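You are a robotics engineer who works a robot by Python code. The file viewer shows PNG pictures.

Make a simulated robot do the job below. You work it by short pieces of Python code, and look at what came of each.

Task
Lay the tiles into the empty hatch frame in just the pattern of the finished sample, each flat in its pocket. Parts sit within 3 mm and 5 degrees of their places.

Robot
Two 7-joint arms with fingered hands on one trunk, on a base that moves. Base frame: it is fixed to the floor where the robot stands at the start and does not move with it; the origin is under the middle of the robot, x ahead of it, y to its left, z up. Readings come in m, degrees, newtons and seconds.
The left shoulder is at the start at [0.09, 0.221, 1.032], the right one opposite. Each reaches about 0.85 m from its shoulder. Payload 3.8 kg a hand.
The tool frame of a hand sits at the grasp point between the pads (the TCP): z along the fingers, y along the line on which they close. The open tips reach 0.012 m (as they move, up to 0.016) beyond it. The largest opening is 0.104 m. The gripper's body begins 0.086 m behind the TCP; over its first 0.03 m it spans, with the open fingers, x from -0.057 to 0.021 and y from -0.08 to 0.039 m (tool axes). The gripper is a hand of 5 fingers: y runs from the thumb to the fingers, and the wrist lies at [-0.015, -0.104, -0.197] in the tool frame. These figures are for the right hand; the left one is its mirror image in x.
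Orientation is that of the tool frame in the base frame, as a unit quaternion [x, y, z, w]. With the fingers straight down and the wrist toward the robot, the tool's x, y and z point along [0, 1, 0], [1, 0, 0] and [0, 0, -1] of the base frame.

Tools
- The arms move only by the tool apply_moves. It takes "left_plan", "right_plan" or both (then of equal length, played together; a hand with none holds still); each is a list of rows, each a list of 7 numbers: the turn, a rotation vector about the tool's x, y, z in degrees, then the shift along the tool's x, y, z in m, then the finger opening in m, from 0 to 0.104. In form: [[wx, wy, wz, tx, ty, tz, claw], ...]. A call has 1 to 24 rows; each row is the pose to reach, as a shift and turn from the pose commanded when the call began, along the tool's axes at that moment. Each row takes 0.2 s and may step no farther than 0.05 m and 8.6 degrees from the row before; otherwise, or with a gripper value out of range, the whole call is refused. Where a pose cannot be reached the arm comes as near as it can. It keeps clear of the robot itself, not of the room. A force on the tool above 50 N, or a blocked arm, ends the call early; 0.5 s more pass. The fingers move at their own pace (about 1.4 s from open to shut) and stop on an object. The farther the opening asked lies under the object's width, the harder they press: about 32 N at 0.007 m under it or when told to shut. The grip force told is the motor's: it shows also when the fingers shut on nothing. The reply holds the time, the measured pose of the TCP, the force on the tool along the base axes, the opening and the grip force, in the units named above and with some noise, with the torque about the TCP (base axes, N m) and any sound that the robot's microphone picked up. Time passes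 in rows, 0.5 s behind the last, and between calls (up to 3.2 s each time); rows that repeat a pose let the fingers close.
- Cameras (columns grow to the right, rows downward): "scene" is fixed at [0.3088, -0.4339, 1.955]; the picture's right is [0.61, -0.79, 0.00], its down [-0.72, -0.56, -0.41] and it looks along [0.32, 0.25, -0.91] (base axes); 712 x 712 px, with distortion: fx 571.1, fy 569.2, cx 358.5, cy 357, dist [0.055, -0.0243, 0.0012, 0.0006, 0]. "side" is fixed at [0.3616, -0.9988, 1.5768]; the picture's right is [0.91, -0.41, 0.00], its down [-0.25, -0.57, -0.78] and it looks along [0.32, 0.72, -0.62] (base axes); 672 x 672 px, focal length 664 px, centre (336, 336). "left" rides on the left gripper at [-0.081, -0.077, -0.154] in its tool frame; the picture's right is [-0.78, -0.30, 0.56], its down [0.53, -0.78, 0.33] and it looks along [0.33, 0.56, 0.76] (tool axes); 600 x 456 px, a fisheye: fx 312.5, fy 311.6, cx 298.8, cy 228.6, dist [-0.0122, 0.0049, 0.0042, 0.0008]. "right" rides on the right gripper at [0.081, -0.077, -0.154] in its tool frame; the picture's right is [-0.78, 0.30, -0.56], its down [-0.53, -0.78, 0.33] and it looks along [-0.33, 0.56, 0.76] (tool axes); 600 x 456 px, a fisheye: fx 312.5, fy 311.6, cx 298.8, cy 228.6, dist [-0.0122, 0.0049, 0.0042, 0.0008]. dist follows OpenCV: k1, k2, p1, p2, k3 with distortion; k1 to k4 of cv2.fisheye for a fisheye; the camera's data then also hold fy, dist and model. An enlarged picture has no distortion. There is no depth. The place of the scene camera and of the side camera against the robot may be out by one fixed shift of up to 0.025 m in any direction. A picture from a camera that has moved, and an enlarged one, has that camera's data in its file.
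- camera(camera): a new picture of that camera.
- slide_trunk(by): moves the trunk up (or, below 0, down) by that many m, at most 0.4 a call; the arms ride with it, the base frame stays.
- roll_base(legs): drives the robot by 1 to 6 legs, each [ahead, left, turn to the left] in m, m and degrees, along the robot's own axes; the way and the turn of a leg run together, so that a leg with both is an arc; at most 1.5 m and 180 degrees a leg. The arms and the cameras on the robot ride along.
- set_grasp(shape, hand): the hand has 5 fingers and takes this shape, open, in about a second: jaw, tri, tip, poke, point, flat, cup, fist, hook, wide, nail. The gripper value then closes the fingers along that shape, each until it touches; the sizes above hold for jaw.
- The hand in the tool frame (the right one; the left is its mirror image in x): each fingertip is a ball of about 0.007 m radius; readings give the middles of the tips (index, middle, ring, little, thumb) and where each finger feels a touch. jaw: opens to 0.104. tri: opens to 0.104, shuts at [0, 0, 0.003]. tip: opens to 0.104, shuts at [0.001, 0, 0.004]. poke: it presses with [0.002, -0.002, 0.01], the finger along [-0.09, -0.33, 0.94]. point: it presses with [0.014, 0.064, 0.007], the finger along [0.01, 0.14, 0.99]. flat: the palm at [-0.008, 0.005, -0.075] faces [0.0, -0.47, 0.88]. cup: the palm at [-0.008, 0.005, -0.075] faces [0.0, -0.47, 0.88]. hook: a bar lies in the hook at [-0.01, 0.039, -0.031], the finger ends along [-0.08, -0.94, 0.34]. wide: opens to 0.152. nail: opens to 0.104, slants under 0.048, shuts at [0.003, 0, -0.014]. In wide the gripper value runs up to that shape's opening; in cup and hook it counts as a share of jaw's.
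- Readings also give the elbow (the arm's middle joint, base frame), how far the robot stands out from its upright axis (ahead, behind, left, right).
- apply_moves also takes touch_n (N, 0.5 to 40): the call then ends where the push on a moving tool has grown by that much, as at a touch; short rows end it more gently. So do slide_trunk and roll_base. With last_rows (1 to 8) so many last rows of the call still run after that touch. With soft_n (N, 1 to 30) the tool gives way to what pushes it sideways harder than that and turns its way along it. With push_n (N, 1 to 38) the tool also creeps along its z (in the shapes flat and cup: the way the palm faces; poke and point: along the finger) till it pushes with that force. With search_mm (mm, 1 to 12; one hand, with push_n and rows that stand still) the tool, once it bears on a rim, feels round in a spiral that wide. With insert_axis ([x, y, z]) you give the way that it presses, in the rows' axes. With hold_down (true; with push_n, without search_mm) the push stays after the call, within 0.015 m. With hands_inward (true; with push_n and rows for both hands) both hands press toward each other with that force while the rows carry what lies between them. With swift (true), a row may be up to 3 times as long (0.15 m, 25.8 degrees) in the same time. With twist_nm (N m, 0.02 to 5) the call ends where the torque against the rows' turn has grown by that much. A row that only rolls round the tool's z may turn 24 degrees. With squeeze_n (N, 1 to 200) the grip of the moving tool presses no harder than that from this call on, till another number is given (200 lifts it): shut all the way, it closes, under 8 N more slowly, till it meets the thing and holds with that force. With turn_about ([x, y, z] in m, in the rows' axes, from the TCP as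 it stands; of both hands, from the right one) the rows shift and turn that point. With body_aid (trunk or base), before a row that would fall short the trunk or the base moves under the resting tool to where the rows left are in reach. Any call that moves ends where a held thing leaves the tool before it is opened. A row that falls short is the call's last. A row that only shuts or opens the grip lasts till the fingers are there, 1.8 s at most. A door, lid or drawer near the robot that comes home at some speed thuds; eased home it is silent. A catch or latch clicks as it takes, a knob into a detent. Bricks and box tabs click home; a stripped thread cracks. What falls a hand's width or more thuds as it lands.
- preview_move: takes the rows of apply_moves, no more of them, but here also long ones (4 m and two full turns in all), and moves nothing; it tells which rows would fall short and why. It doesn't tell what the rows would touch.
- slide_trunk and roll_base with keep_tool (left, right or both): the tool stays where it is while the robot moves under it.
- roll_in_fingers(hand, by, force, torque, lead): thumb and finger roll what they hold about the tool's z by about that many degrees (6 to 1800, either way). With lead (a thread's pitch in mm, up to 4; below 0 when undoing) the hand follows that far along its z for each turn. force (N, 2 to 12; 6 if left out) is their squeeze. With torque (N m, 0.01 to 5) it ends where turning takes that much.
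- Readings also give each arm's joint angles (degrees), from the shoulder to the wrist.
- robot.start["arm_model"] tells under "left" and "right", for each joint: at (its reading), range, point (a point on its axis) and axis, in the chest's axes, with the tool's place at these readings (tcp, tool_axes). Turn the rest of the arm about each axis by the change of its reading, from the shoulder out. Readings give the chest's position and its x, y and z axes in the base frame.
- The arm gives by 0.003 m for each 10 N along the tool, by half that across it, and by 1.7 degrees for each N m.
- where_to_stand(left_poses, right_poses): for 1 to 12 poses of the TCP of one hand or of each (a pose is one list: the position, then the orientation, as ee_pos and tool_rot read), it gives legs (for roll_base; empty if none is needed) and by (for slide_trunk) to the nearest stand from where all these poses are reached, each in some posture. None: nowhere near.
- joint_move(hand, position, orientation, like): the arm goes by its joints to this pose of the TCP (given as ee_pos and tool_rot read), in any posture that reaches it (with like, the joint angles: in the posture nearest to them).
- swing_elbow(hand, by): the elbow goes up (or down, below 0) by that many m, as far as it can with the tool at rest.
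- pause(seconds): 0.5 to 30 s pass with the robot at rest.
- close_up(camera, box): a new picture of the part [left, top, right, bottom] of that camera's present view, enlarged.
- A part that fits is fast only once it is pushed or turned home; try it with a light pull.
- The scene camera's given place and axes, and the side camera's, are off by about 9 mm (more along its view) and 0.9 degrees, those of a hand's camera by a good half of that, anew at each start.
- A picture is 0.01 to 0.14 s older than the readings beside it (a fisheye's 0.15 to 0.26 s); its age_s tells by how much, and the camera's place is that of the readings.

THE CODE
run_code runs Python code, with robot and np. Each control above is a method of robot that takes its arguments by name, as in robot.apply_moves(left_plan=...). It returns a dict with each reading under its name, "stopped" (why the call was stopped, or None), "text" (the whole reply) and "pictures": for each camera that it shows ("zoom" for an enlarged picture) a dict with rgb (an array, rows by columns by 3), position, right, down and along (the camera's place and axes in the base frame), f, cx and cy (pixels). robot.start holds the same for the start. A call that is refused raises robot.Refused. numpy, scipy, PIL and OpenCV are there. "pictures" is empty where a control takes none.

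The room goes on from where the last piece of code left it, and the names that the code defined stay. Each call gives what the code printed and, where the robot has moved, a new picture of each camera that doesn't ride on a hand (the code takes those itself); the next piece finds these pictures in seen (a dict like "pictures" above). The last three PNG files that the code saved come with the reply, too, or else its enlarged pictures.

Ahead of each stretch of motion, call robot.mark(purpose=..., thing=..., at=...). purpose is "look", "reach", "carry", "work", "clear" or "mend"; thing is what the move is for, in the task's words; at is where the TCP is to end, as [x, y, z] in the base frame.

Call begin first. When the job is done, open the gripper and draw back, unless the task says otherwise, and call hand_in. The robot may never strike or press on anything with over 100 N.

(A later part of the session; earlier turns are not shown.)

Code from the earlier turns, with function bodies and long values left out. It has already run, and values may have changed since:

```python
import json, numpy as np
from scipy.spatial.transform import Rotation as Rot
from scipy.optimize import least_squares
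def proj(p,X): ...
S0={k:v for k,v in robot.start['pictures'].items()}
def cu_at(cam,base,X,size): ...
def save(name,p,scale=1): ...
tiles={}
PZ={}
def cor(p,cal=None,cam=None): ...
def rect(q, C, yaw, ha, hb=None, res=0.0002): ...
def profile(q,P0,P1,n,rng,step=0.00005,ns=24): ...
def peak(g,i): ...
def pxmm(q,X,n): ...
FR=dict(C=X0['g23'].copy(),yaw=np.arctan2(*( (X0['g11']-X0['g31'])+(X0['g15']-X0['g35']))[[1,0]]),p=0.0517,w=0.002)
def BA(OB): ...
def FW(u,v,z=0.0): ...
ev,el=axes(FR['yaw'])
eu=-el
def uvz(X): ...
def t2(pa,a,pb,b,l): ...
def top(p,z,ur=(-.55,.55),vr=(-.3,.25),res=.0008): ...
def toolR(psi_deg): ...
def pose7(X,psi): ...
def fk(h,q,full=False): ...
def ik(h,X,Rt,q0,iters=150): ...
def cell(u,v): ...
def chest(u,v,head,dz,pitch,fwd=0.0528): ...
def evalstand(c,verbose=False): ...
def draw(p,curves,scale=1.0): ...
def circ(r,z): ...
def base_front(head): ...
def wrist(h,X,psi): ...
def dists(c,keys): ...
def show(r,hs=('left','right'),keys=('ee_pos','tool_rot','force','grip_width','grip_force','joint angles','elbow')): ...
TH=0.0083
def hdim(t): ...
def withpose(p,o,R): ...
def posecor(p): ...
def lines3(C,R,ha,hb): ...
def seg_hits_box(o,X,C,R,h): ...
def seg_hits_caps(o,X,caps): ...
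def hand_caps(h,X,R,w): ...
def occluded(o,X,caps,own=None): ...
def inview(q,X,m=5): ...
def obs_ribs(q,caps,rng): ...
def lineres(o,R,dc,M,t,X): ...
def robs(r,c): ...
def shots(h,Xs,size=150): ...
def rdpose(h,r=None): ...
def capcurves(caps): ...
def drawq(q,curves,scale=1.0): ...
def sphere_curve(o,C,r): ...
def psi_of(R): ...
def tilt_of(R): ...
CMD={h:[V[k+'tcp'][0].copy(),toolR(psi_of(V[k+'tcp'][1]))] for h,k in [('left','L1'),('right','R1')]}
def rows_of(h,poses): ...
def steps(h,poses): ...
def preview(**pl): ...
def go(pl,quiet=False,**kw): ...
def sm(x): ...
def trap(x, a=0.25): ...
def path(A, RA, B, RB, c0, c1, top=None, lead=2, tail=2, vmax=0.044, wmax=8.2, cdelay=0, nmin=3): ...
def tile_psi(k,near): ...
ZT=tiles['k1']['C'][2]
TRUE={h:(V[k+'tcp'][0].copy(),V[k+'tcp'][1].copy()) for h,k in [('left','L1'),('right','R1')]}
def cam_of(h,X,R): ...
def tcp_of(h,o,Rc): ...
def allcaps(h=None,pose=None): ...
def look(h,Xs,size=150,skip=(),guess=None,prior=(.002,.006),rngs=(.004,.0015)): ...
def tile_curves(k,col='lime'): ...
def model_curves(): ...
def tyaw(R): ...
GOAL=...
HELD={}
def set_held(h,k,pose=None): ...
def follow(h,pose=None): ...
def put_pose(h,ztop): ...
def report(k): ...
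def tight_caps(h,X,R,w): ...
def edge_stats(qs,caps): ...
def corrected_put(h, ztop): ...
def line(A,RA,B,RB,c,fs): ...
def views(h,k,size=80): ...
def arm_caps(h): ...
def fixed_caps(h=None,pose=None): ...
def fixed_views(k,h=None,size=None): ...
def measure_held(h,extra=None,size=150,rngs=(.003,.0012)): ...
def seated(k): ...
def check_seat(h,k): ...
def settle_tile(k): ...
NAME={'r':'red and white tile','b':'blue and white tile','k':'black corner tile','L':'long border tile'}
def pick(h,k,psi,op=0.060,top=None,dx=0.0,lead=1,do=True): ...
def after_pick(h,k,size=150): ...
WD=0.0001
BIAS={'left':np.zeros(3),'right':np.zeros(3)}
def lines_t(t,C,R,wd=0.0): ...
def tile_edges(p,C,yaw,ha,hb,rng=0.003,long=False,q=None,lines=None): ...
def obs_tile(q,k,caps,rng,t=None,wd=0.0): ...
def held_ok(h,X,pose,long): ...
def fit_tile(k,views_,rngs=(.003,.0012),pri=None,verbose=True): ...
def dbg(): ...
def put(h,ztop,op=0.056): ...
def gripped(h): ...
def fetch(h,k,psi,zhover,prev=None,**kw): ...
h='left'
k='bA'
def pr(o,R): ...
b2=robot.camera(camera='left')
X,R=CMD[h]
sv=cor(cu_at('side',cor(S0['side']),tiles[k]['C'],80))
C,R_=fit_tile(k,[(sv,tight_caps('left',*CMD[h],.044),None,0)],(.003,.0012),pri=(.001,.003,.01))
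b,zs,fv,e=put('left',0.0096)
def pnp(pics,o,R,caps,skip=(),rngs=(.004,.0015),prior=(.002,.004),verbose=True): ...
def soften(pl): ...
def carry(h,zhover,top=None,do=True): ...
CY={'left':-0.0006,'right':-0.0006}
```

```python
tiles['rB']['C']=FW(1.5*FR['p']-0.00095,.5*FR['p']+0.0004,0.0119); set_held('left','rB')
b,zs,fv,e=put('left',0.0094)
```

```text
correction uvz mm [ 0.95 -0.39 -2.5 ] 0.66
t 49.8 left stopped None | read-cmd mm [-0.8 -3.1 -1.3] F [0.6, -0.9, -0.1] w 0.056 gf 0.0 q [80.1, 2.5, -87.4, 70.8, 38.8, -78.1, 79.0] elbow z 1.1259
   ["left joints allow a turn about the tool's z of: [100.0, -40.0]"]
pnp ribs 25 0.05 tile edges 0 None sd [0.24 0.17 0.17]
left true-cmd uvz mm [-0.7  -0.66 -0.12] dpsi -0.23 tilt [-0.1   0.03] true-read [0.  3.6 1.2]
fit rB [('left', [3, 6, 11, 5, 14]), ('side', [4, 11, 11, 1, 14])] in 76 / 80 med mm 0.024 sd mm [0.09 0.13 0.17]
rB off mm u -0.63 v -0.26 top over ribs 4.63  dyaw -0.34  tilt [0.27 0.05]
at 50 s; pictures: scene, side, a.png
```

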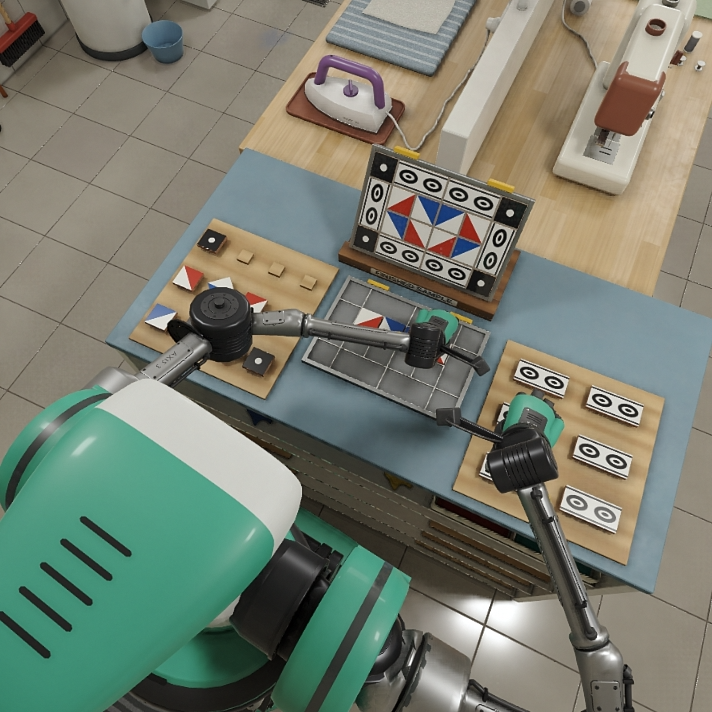

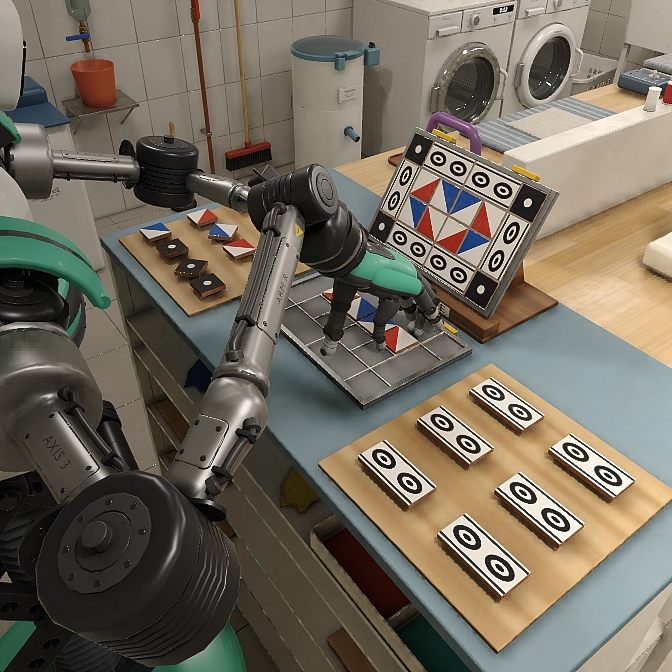

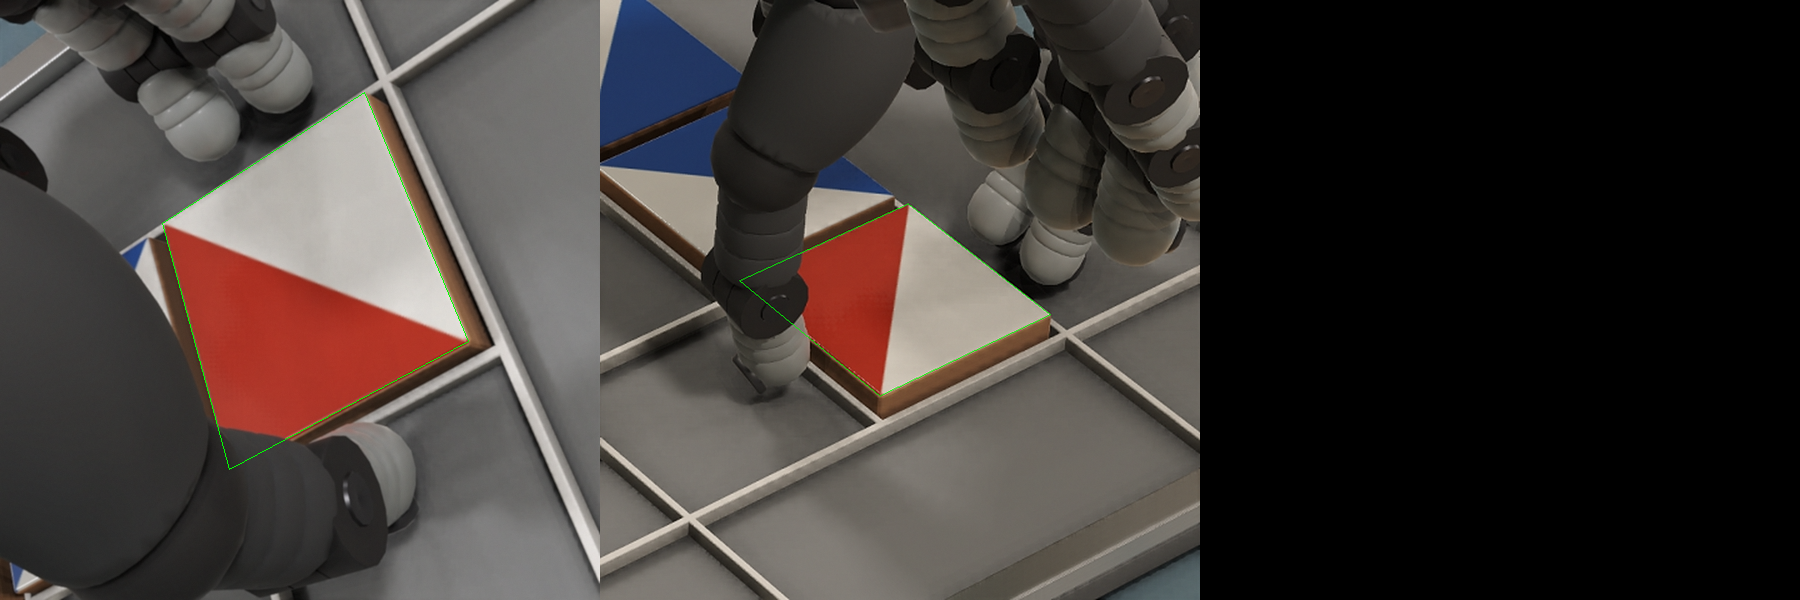

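```python
def corrected_put(h,ztop):
    k=HELD[h][0]; t=tiles[k]; u,v,yaw=GOAL[k]
    dy=np.radians((yaw-tyaw(t['R'])+180)%360-180); Rz=Rot.from_euler('z',dy).as_matrix()
    under=t['C']-t['R'][:,2]*TH; under[2]=t['C'][2]
    X,R=TRUE[h]; Xn=FW(u*FR['p'],v*FR['p'],ztop)+Rz@(X-under)
    return CMD[h][0]+(Xn-X),Rz@CMD[h][1]
def settle_tile(k,flat=True):
    fv=fixed_views(k)
    if fv:
        t=tiles[k]; t['R']=Rot.from_euler('z',FR['yaw']+np.radians(tyaw(t['R']))).as_matrix()
        if flat: t['C'][2]=FR['C'][2]+0.0049
        t['C'],t['R']=fit_tile(k,fv,(.002,.001),pri=(.002,.0001,.002) if flat else (.002,.003,.05)); report(k)
    return fv
out=fetch('left','bD',0,0.012,prev='rB')
for kk in ('bA','bC','rB'): settle_tile(kk)
```

```text
bD 21 [0.043 0.001] every row is in reach
t 55.1 left stopped None | read-cmd mm [-2.3 -3.3  0.8] F [-0.5, -0.3, -0.1] w 0.0441 gf 8.0 q [72.1, 116.9, -92.0, 132.2, 57.7, -33.9, 38.8] elbow z 1.2402
   ['left_touch: [[-0.0092, 0.0243, 0.0044], [0.0086, 0.0235, 0.0041], -, -, [-0.0002, -0.0248, 0.0026]]', "left joints allow a turn about the tool's z of: [10.0, -130.0]"]
pnp ribs 0 None tile edges 247 0.6 sd [0.24 0.33 0.31]
left true-cmd uvz mm [-0.37 -1.29  1.05] dpsi -0.37 tilt [-0.07  0.08] true-read [1.  3.4 0.2]
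fit bD [('left', [5, 11, 3, 5, 11])] in 33 / 35 med mm 0.06 sd mm [0.15 0.16 0.28]
tile moved mm [-1.31 -0.38 -0.08] 0.1 in hand [-0.47 -0.07  2.62]
fit rB [('side', [11, 11, 11, 11, 14]), ('scene', [11, 11, 11, 11, 14])] in 96 / 116 med mm 0.034 sd mm [0.05 0.06 0.07]
rB off mm u -0.23 v -0.59 top over ribs 5.02  dyaw -0.35  tilt [0.07 0.06]
bD 18 [0.036 7.874] psi -90.5 every row is in reach
t 59.1 left stopped None | read-cmd mm [-1.5 -3.4  0.5] F [-0.6, 0.0, -1.7] w 0.0434 gf 8.3 q [75.3, 39.6, -78.1, 88.3, 99.9, -60.0, -44.3] elbow z 1.123
   ['left_touch: [[-0.0092, 0.0239, 0.0039], [0.0081, 0.023, 0.0044], -, -, [0.0004, -0.0258, 0.003]]', "left joints allow a turn about the tool's z of: [130.0, -200.0]"]
pnp ribs 26 0.03 tile edges 23 0.44 sd [0.13 0.1  0.22]
left true-cmd uvz mm [-0.1  -0.67  1.35] dpsi 0.03 tilt [ 0.08 -0.24] true-read [0.8 3.4 0.8]
fit bD [('left', [5, 11, 3, 5, 11])] in 31 / 35 med mm 0.042 sd mm [0.3  0.25 0.53]
bD off mm u 0.40 v 0.08 top over ribs 13.14  dyaw -0.03  tilt [0.56 1.17]
fit bD [('left', [4, 11, 3, 5, 11]), ('scene', [0, 11, 3, 1, 12])] in 58 / 61 med mm 0.049 sd mm [0.08 0.07 0.15]
in hand mm [-0.61 -0.73  2.05] was [-0.47 -0.6   2.62]
bD off mm u -0.03 v -0.32 top over ribs 13.92  dyaw 0.11  tilt [0.94 1.46]
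fit bA [('side', [0, 1, 0, 6, 4]), ('scene', [11, 5, 3, 11, 14])] in 55 / 55 med mm 0.042 sd mm [0.06 0.06 0.08]
bA off mm u -0.33 v 0.37 top over ribs 4.91  dyaw -0.54  tilt [0.   0.05]
fit bC [('side', [6, 11, 11, 0, 6]), ('scene', [11, 11, 11, 11, 14])] in 84 / 92 med mm 0.059 sd mm [0.06 0.05 0.07]
bC off mm u -0.11 v -0.95 top over ribs 4.95  dyaw -0.20  tilt [ 0.04 -0.02]
fit rB [('side', [11, 11, 11, 11, 14]), ('scene', [11, 11, 11, 11, 14])] in 96 / 116 med mm 0.033 sd mm [0.05 0.06 0.07]
rB off mm u -0.22 v -0.59 top over ribs 5.02  dyaw -0.35  tilt [0.08 0.06]
at 59 s; pictures: scene, side, a.png
```

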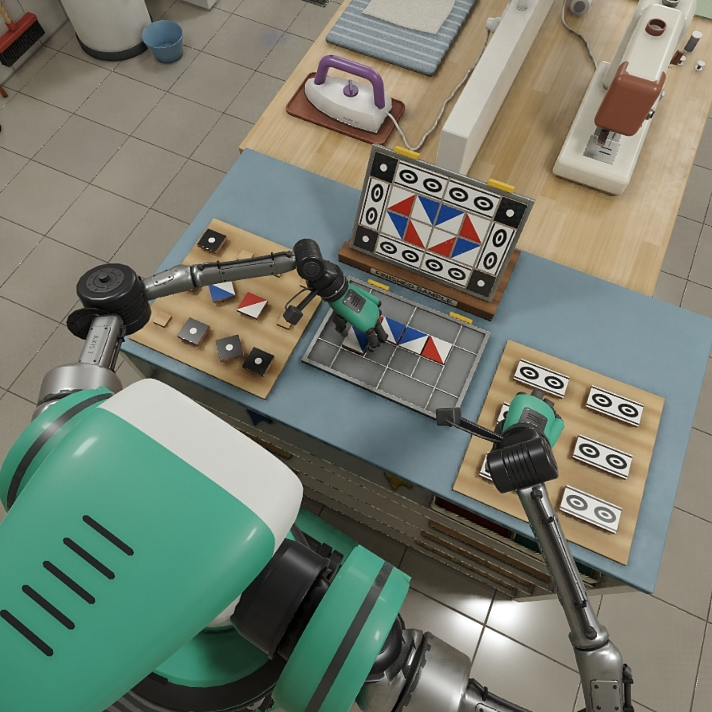

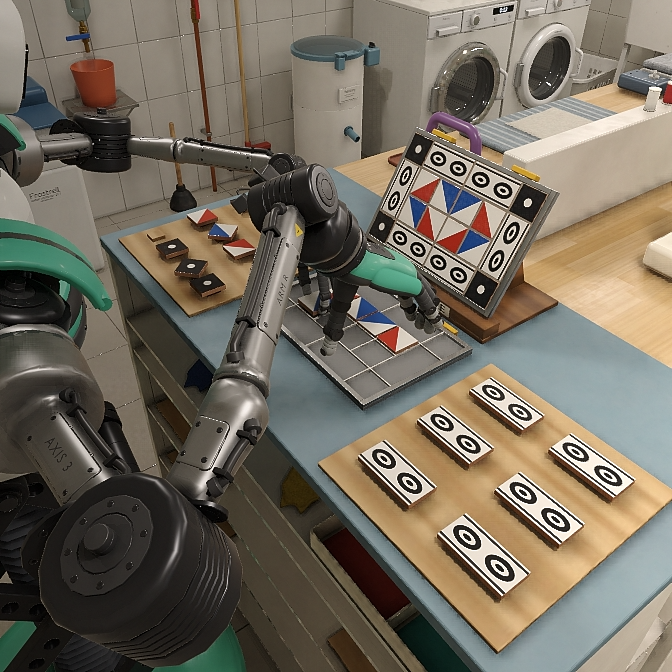

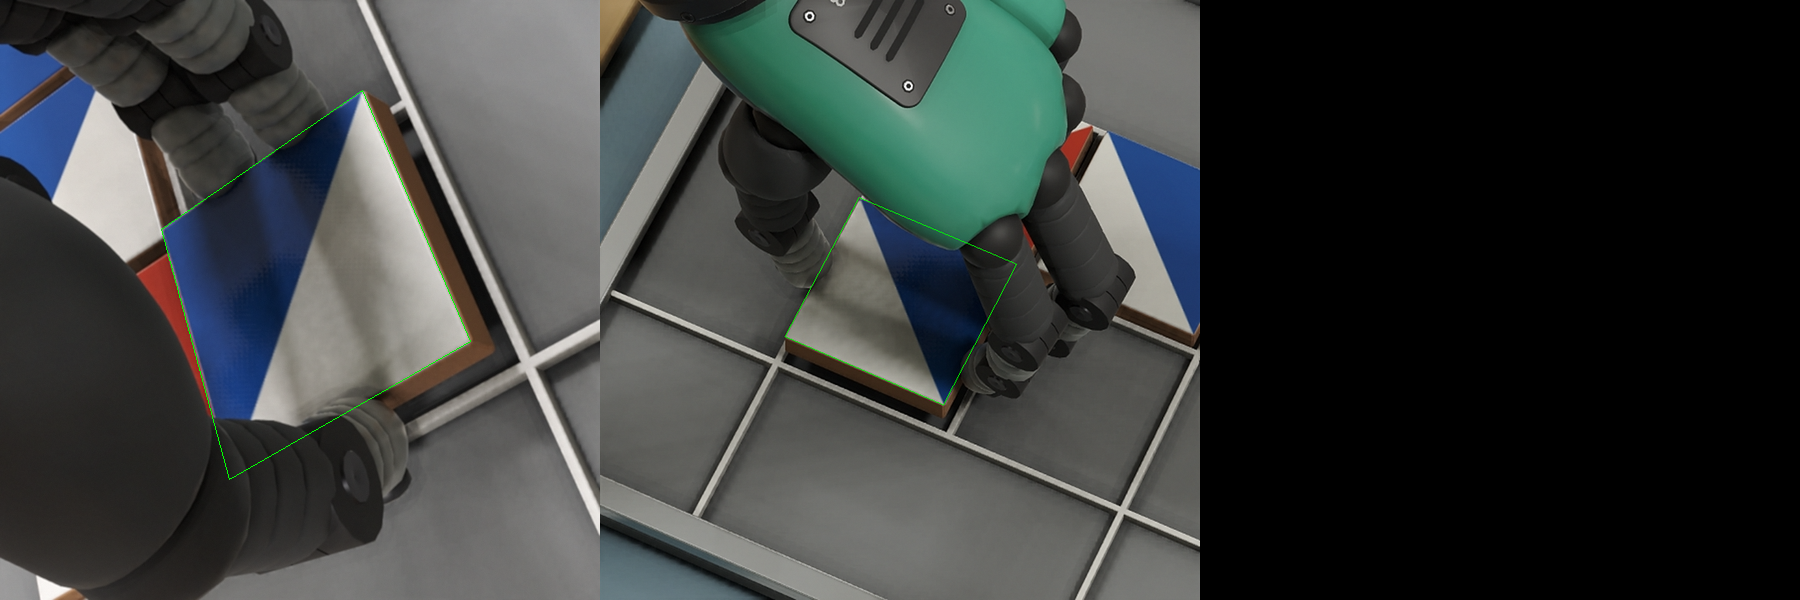

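```python
def blend(h,du,dv,z):
    k=HELD[h][0]; u,v,_=GOAL[k]; tiles[k]['C']=FW(u*FR['p']+du*1e-3,v*FR['p']+dv*1e-3,z*1e-3); set_held(h,k)
blend('left',0.15,-0.15,13.4)
b,zs,fv,e=put('left',0.0098)
```

```text
correction uvz mm [-0.01  0.36 -3.6 ] -0.11
t 61.0 left stopped None | read-cmd mm [-1.1 -3.4 -0.3] F [-0.1, -0.9, -0.1] w 0.0555 gf 0.1 q [74.9, 39.5, -78.2, 88.1, 99.8, -59.8, -44.5] elbow z 1.1196
   ["left joints allow a turn about the tool's z of: [130.0, -200.0]"]
pnp ribs 27 0.04 tile edges 27 0.41 sd [0.13 0.09 0.22]
left true-cmd uvz mm [-0.82 -0.23  0.38] dpsi 0.17 tilt [ 0.08 -0.18] true-read [0.7 4.2 0.7]
fit bD [('left', [5, 11, 3, 5, 11]), ('side', [0, 4, 0, 2, 11]), ('scene', [0, 11, 8, 4, 12])] in 77 / 87 med mm 0.041 sd mm [0.05 0.07 0.1 ]
bD off mm u -0.56 v 0.69 top over ribs 5.04  dyaw -0.19  tilt [ 0.22 -0.12]
at 61 s; pictures: scene, side, a.png
```

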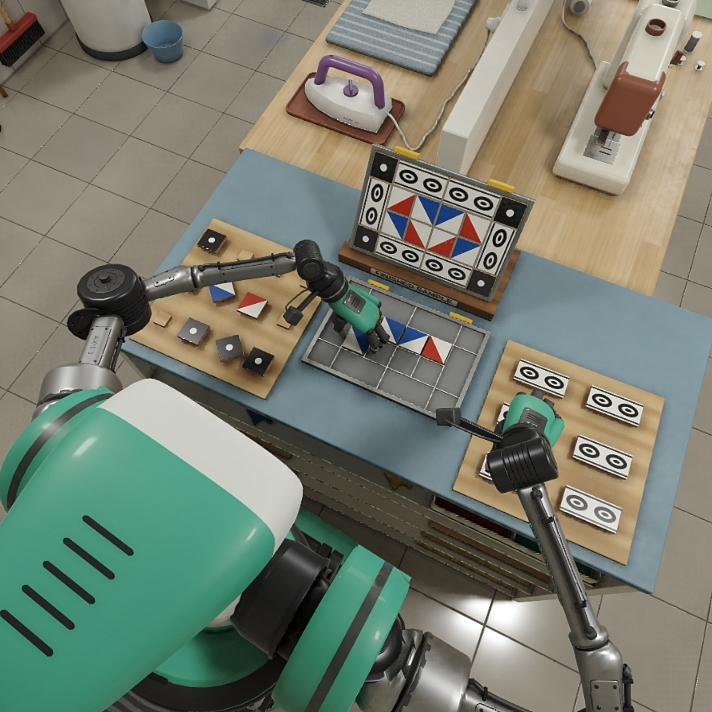

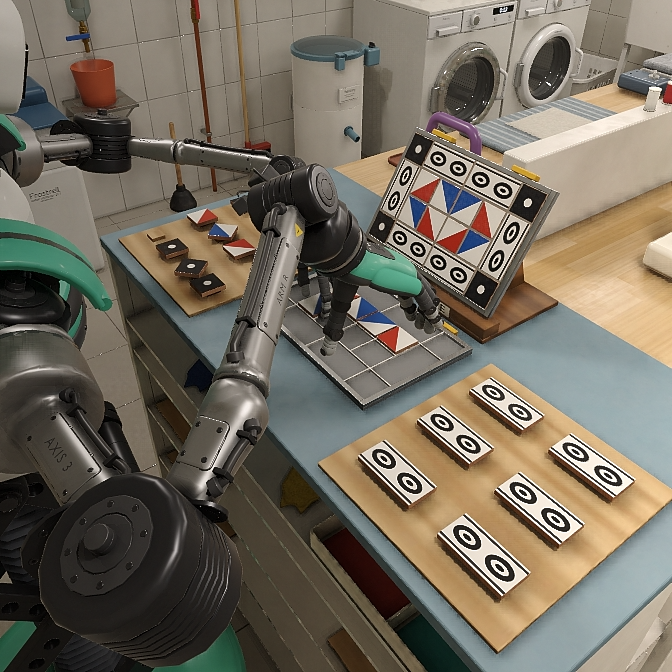

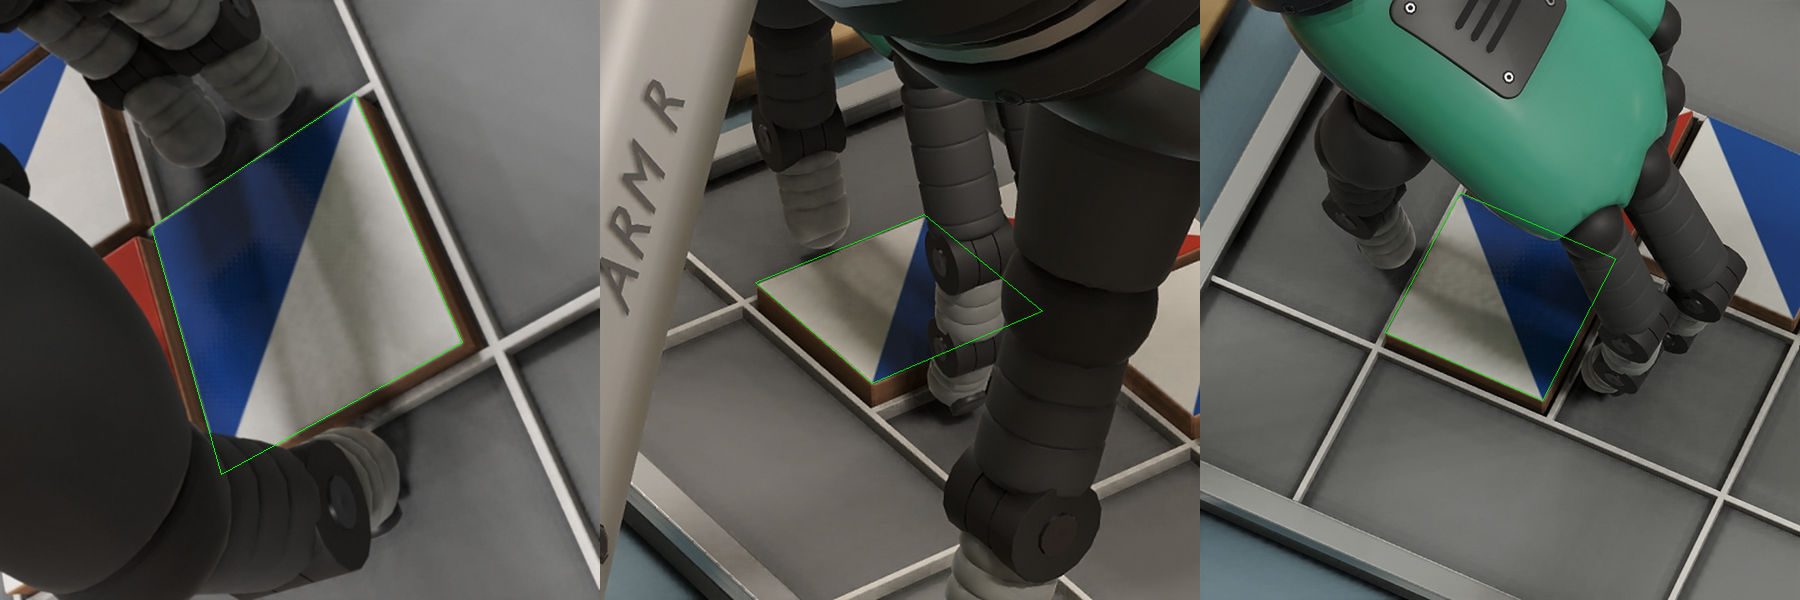

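```python
BIAS['left']=-0.00055*ev-0.00045*eu
def corrected_put(h,ztop):
    k=HELD[h][0]; t=tiles[k]; u,v,yaw=GOAL[k]
    dy=np.radians((yaw-tyaw(t['R'])+180)%360-180); Rz=Rot.from_euler('z',dy).as_matrix()
    under=t['C']-t['R'][:,2]*TH; under[2]=t['C'][2]
    X,R=TRUE[h]; Xn=FW(u*FR['p'],v*FR['p'],ztop)+Rz@(X-under)
    err=X-CMD[h][0]; err=np.r_[(0.5*err+0.5*BIAS[h])[:2],0.5*err[2]]
    return Xn-err,Rz@CMD[h][1]
out=fetch('left','rC',0,0.012,prev='bD')
```

```text
rC 19 [0.034 7.876] every row is in reach
t 66.2 left stopped None | read-cmd mm [ 0.7 -4.  -1.1] F [0.3, -0.5, -0.5] w 0.0426 gf 8.3 q [67.0, 97.2, -80.1, 113.9, 63.4, -39.5, 36.7] elbow z 1.2046
   ['left_touch: [[-0.0084, 0.023, 0.003], [0.0092, 0.0232, 0.0038], -, -, [-0.0001, -0.026, 0.0029]]', "left joints allow a turn about the tool's z of: [180.0, -150.0]"]
pnp ribs 0 None tile edges 177 0.5 sd [0.4  0.36 0.17]
left true-cmd uvz mm [ 0.12 -0.13 -0.5 ] dpsi -0.12 tilt [0.04 0.08] true-read [-0.8  3.8  0.6]
fit rC [('left', [5, 3, 4, 11, 14])] in 37 / 37 med mm 0.017 sd mm [0.11 0.16 0.27]
tile moved mm [-0.8  -0.05 -0.03] 0.87 in hand [ 0.24 -0.66  1.04]
fit bD [('side', [0, 3, 0, 4, 11]), ('scene', [11, 11, 11, 11, 14])] in 65 / 76 med mm 0.041 sd mm [0.05 0.05 0.08]
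bD off mm u -0.35 v 0.60 top over ribs 4.96  dyaw -0.25  tilt [-0.02 -0.04]
rC 18 [0.043 7.911] psi -91.0 every row is in reach
t 70.1 left stopped None | read-cmd mm [-0.6 -4.4 -0.4] F [0.6, -0.3, -0.6] w 0.0435 gf 8.2 q [76.8, 22.6, -79.7, 77.9, 94.5, -58.3, -37.3] elbow z 1.1185
   ['left_touch: [[-0.0087, 0.0227, 0.0041], [0.0083, 0.023, 0.0037], -, -, [-0.0005, -0.0259, 0.0028]]', "left joints allow a turn about the tool's z of: [60.0, -180.0]"]
pnp ribs 17 0.03 tile edges 189 0.5 sd [0.24 0.16 0.21]
left true-cmd uvz mm [-0.11 -0.07  1.16] dpsi 0.21 tilt [ 0.23 -0.16] true-read [0.5 4.5 1.6]
fit rC [('left', [5, 3, 1, 11, 14])] in 29 / 34 med mm 0.043 sd mm [0.3  0.21 0.56]
rC off mm u 0.40 v 0.74 top over ribs 12.56  dyaw 0.18  tilt [0.11 0.36]
fit rC [('left', [5, 3, 1, 11, 14]), ('side', [1, 2, 0, 5, 4]), ('scene', [1, 3, 0, 11, 11])] in 46 / 72 med mm 0.077 sd mm [0.1  0.06 0.1 ]
in hand mm [ 0.29 -0.69  1.65] was [ 0.24 -0.6   1.04]
rC off mm u 0.25 v 0.52 top over ribs 12.55  dyaw 0.32  tilt [0.08 0.35]
at 70 s; pictures: scene, side, a.png
```

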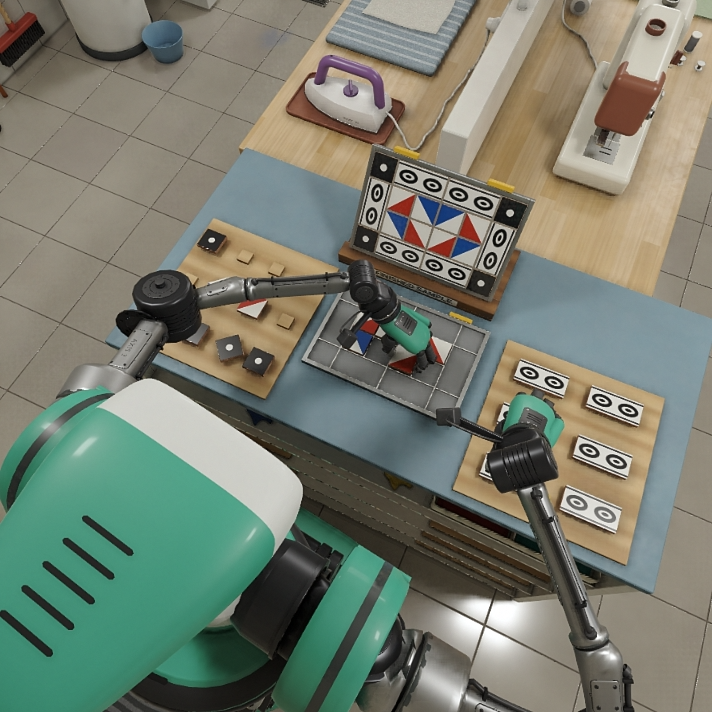

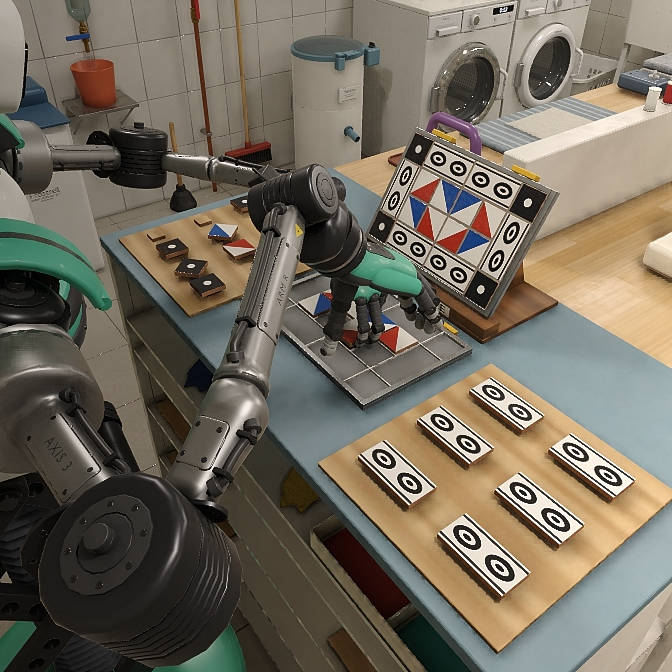

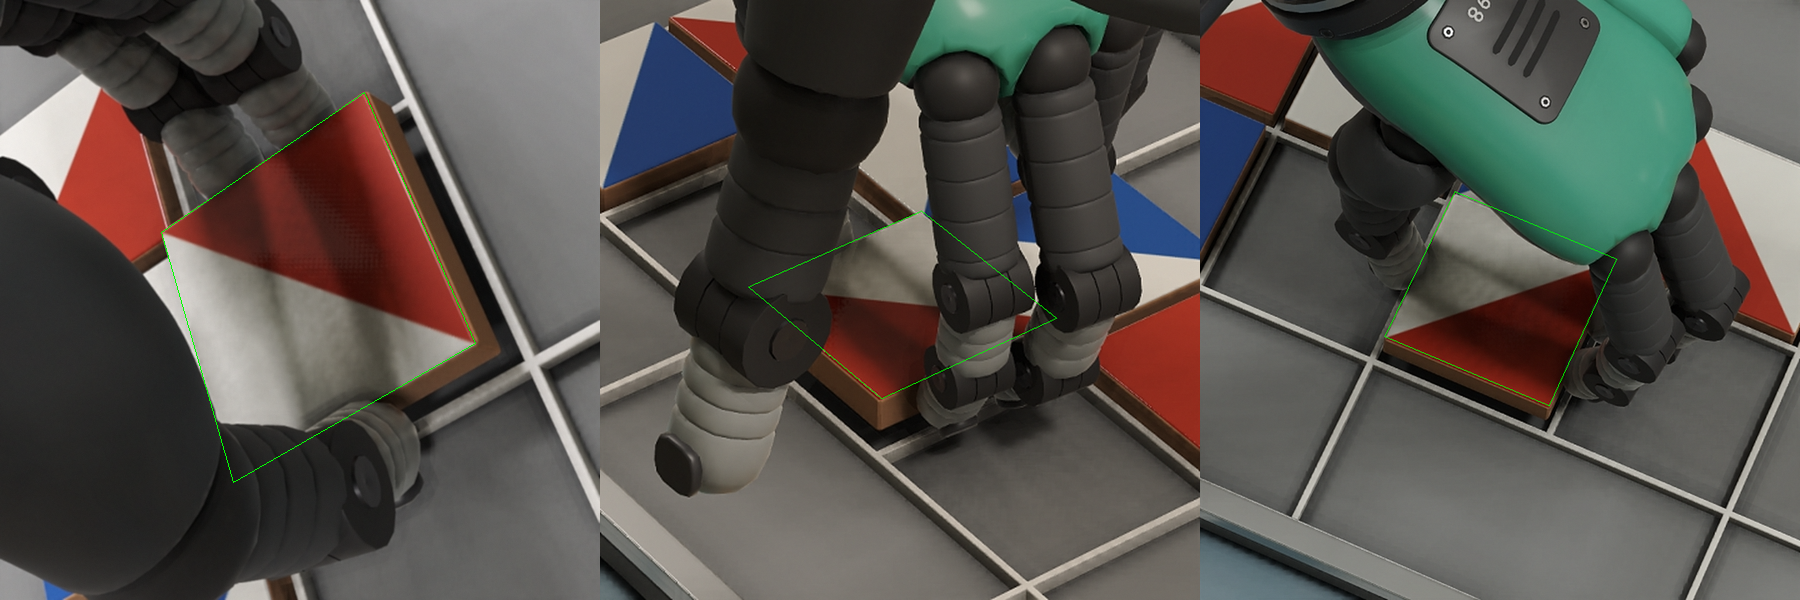

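```python
_cp=corrected_put
def corrected_put(h,ztop):
    B,RB=_cp(h,ztop); return B+RB[:,0]*(-0.0003 if h=='left' else 0.0003),RB
blend('left',0.3,0.6,12.5)
b,zs,fv,e=put('left',0.0097)
```

```text
correction uvz mm [-0.13 -0.61 -2.22] -0.32
t 72.0 left stopped None | read-cmd mm [ 0.4 -3.9  1.1] F [0.0, -0.4, -1.4] w 0.0555 gf 0.2 q [76.5, 22.5, -79.6, 77.6, 94.7, -58.5, -38.2] elbow z 1.1125
   ["left joints allow a turn about the tool's z of: [60.0, -180.0]"]
pnp ribs 18 0.05 tile edges 177 0.66 sd [0.24 0.16 0.21]
left true-cmd uvz mm [-0.47  0.47 -0.02] dpsi 0.01 tilt [ 0.23 -0.15] true-read [-0.1  4.4 -1.1]
fit rC [('left', [5, 3, 4, 11, 14]), ('side', [2, 5, 0, 6, 5]), ('scene', [6, 6, 0, 11, 11])] in 60 / 89 med mm 0.091 sd mm [0.08 0.05 0.11]
rC off mm u -0.41 v 0.28 top over ribs 4.76  dyaw 0.02  tilt [0.44 0.65]
at 72 s; pictures: scene, side, a.png
```

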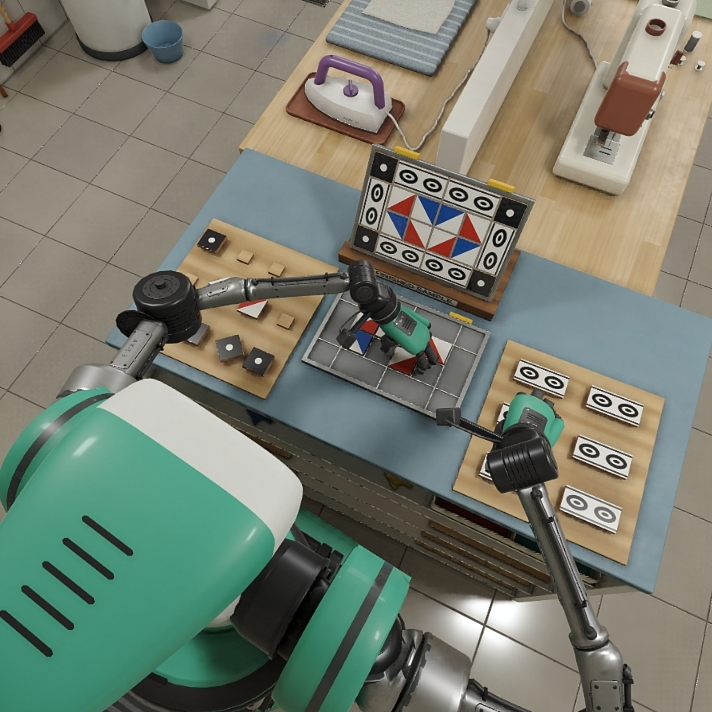

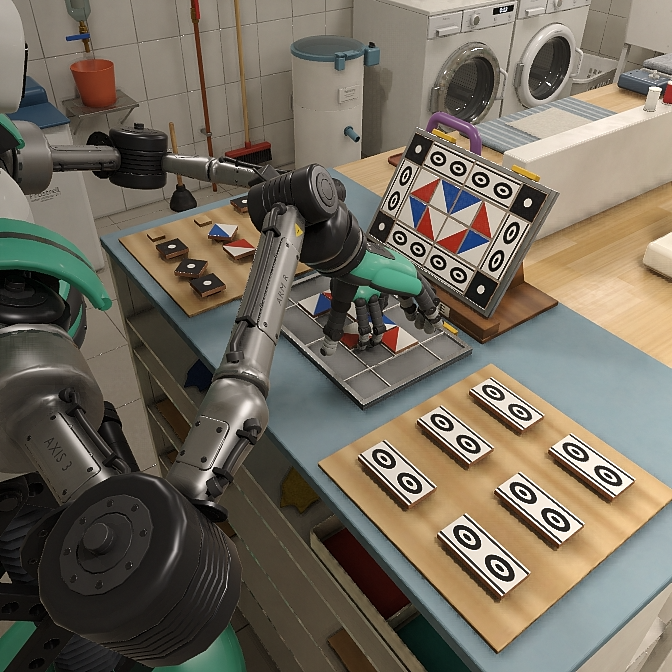

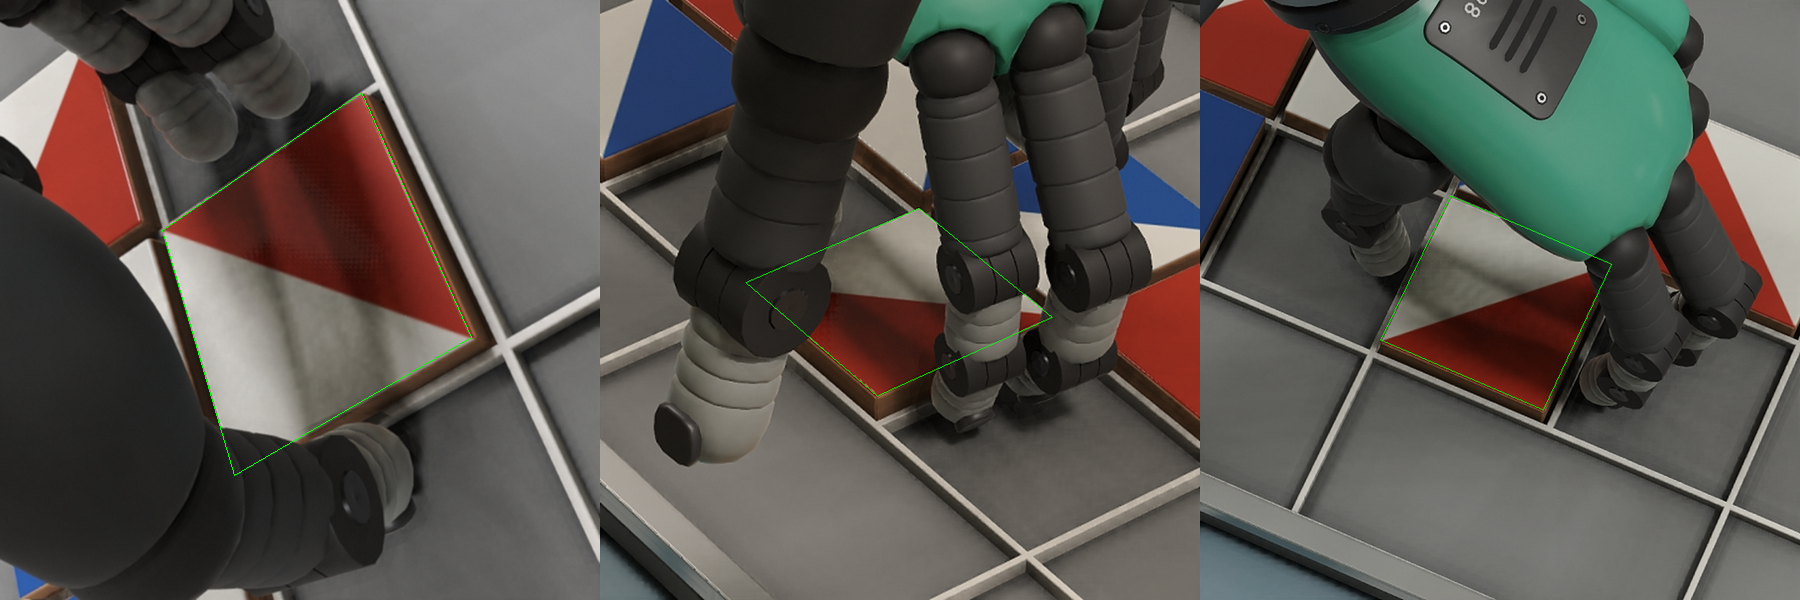

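```python
A_=PZ[('scene','F2')]; B_=PZ[('side','F2')]
def box_curves(u0,u1,v0,v1,z): return [(np.array([FW(u0,v0,z),FW(u1,v0,z),FW(u1,v1,z),FW(u0,v1,z),FW(u0,v0,z)]),'red')]
ims=[rect(cor(p),FW(.095,.113,z),FR['yaw'],.02,.04,.0001) for z in (.0015,.005) for p in (A_,B_,PZ[('right','F2')])]
save('a',np.vstack([np.hstack([i[:400,:800] for i in ims[j::3]]) for j in range(3)]))
```

```text
at 72 s; pictures: a.png
```

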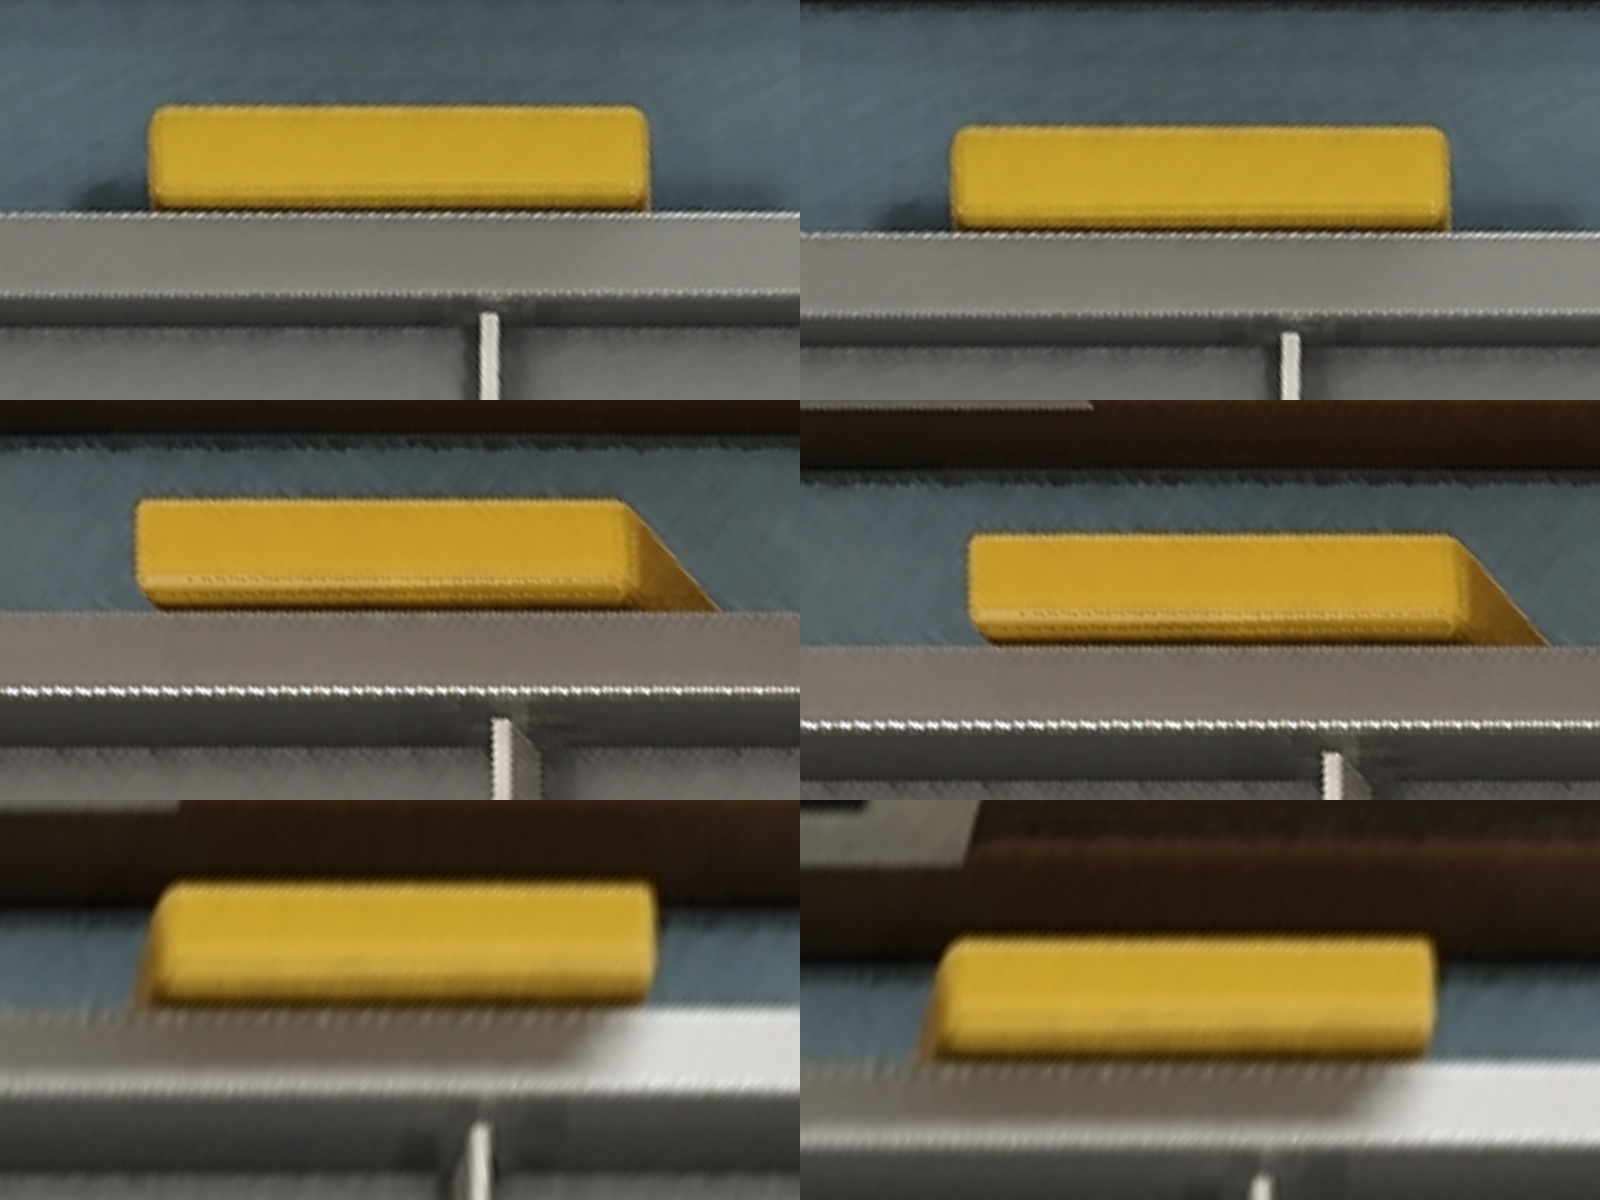

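```python
ELL={'k':[(0,.0072,.0072)],'L':[(.025,.019,.0122),(-.025,.019,.0122)]}
def ell_lines(C,R,cx,a,b,n=12):
    out=[]
    for ph in (np.arange(n)+.5)*2*np.pi/n:
        M=C+R[:,0]*(cx+a*np.cos(ph))+R[:,1]*b*np.sin(ph); t=-R[:,0]*a*np.sin(ph)+R[:,1]*b*np.cos(ph); t/=np.linalg.norm(t)
        out.append((M,t,np.cross(t,R[:,2]),0.0026))
    return out
for k_,t in tiles.items(): t['kind']=k_[0]
def lines_t(t,C,R,wd=0.0):
    ha,hb=hdim(t); L=lines3(C,R,ha+wd,hb+wd)
    if t.get('diag'): L=L+[(C,(R[:,0]+R[:,1])/2**.5,(R[:,0]-R[:,1])/2**.5,ha*1.3)]
    for e_ in ELL.get(t['kind'],[]): L=L+ell_lines(C,R,*e_)
    return L
def tile_edges(p,C,yaw,ha,hb,rng=0.003,long=False,q=None,lines=None):
    out=[]
    for j,(M,t,n,h) in enumerate(lines):
        hh=h-0.002
        if long and j<2: hh=0.6*h
        segs=np.linspace(-hh,hh,max(1,int(round(2*hh/0.004)))+1)
        if (M-q['position'])@q['along']<0.02: continue
        sig=max(0.00012,0.0008/pxmm(q,M,n))/0.00005
        for a,b in zip(segs[:-1],segs[1:]):
            s,pr=profile(q,M+a*t,M+b*t,n,(-rng,rng),ns=14)
            if s is None: continue
            d=gaussian_filter1d(pr,sig,axis=0,order=1,mode='nearest')
            if long: g=np.maximum(-d[:,2] if j<4 else d.mean(1),0)
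            elif j>=4 and len(lines)>5: g=np.maximum(-d.mean(1),0)
            else: g=np.linalg.norm(d,axis=1)
            g=g*sig*2.5
            thr=max(8,0.11*pr.max(1).mean())
            pk=[i for i in range(1,len(g)-1) if g[i]>=g[i-1] and g[i]>g[i+1] and g[i]>max(thr,0.35*g.max())]
            if long and j in(2,3):
                pk=[i for i in range(1,len(g)-1) if g[i]>=g[i-1] and g[i]>g[i+1] and g[i]>max(thr,0.25*g.max()) and s[i]>-0.0018]
            if not pk: continue
            i=pk[0]
            i=max([j_ for j_ in pk if s[j_]-s[i]<0.0005 or j>=4],key=lambda j_:g[j_])
            off=np.interp(peak(g,i),np.arange(len(s)),s)
            out.append((j,proj(q,M+(a+b)/2*t+off*n)[0],off))
    return out
for kk in ['k1','k4','k2','L1','L4','L5']:
    for cam in ('scene','side'):
        t=tiles[kk]; e_=tile_edges(None,None,None,*hdim(t),.002,t['long'],q=cor(PZ[(cam,kk)]),lines=lines_t(t,t['C'],t['R']))
        print(kk,cam,[round(float(a[2])*1e3,2) for a in e_ if a[0]>=4])
```

```text
k1 scene [-0.01, -0.13, -0.22, -0.29, -0.34, -0.3, -0.25, -0.16, -0.04, 0.02, 0.05, 0.05]
k1 side [0.18, -0.05, -0.26, -0.43, -0.66, -0.52, -0.44, -0.28, 0.0, 0.15, 0.41, 0.27]
k4 scene [-0.08, -0.17, -0.21, -0.26, -0.29, -0.25, -0.21, -0.17, -0.07, -0.04, -0.04, -0.03]
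k4 side [0.13, -0.07, -0.25, -0.42, -0.56, -0.5, -0.39, -0.25, 0.01, 0.13, 0.25, 0.21]
k2 scene [-0.08, -0.12, -0.16, -0.2, -0.27, -0.27, -0.27, -0.26, -0.19, -0.16, -0.12, -0.08]
k2 side [0.21, 0.03, -0.18, -0.29, -0.55, -0.48, -0.46, -0.32, -0.12, 0.04, 0.21, 0.22]
L1 scene [0.03, 0.05, 0.14, 0.2, 0.16, 0.19, 0.3, 0.43, 0.5, 0.47, 0.33, 0.16, -0.09, -0.04, 0.1, 0.18, 0.21, 0.29, 0.43, 0.52, 0.55, 0.47, 0.29, 0.04]
L1 side [0.19, 0.1, 0.1, 0.04, -0.01, -0.03, 0.16, 0.4, 0.55, 0.59, 0.52, 0.37, 0.06, 0.02, 0.06, 0.06, 0.03, 0.09, 0.29, 0.49, 0.59, 0.59, 0.48, 0.25]
L4 scene [-0.05, 0.03, 0.16, 0.23, 0.23, 0.28, 0.39, 0.47, 0.51, 0.44, 0.26, 0.06, -0.17, -0.07, 0.1, 0.22, 0.27, 0.38, 0.52, 0.56, 0.56, 0.44, 0.21, -0.04]
L4 side [0.16, 0.13, 0.14, 0.12, 0.05, 0.04, 0.17, 0.37, 0.5, 0.53, 0.46, 0.31, 0.03, 0.04, 0.09, 0.12, 0.1, 0.14, 0.3, 0.46, 0.55, 0.53, 0.39, 0.2]
L5 scene [0.01, 0.11, 0.22, 0.28, 0.28, 0.28, 0.36, 0.42, 0.45, 0.39, 0.23, 0.08, -0.12, 0.0, 0.18, 0.29, 0.33, 0.41, 0.48, 0.51, 0.5, 0.4, 0.18, -0.04]
L5 side [0.25, 0.18, 0.17, 0.1, 0.02, -0.04, 0.12, 0.32, 0.5, 0.55, 0.49, 0.4, 0.12, 0.09, 0.12, 0.1, 0.07, 0.08, 0.24, 0.43, 0.54, 0.55, 0.43, 0.27]
at 72 s; pictures: none, as the robot has not moved
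```

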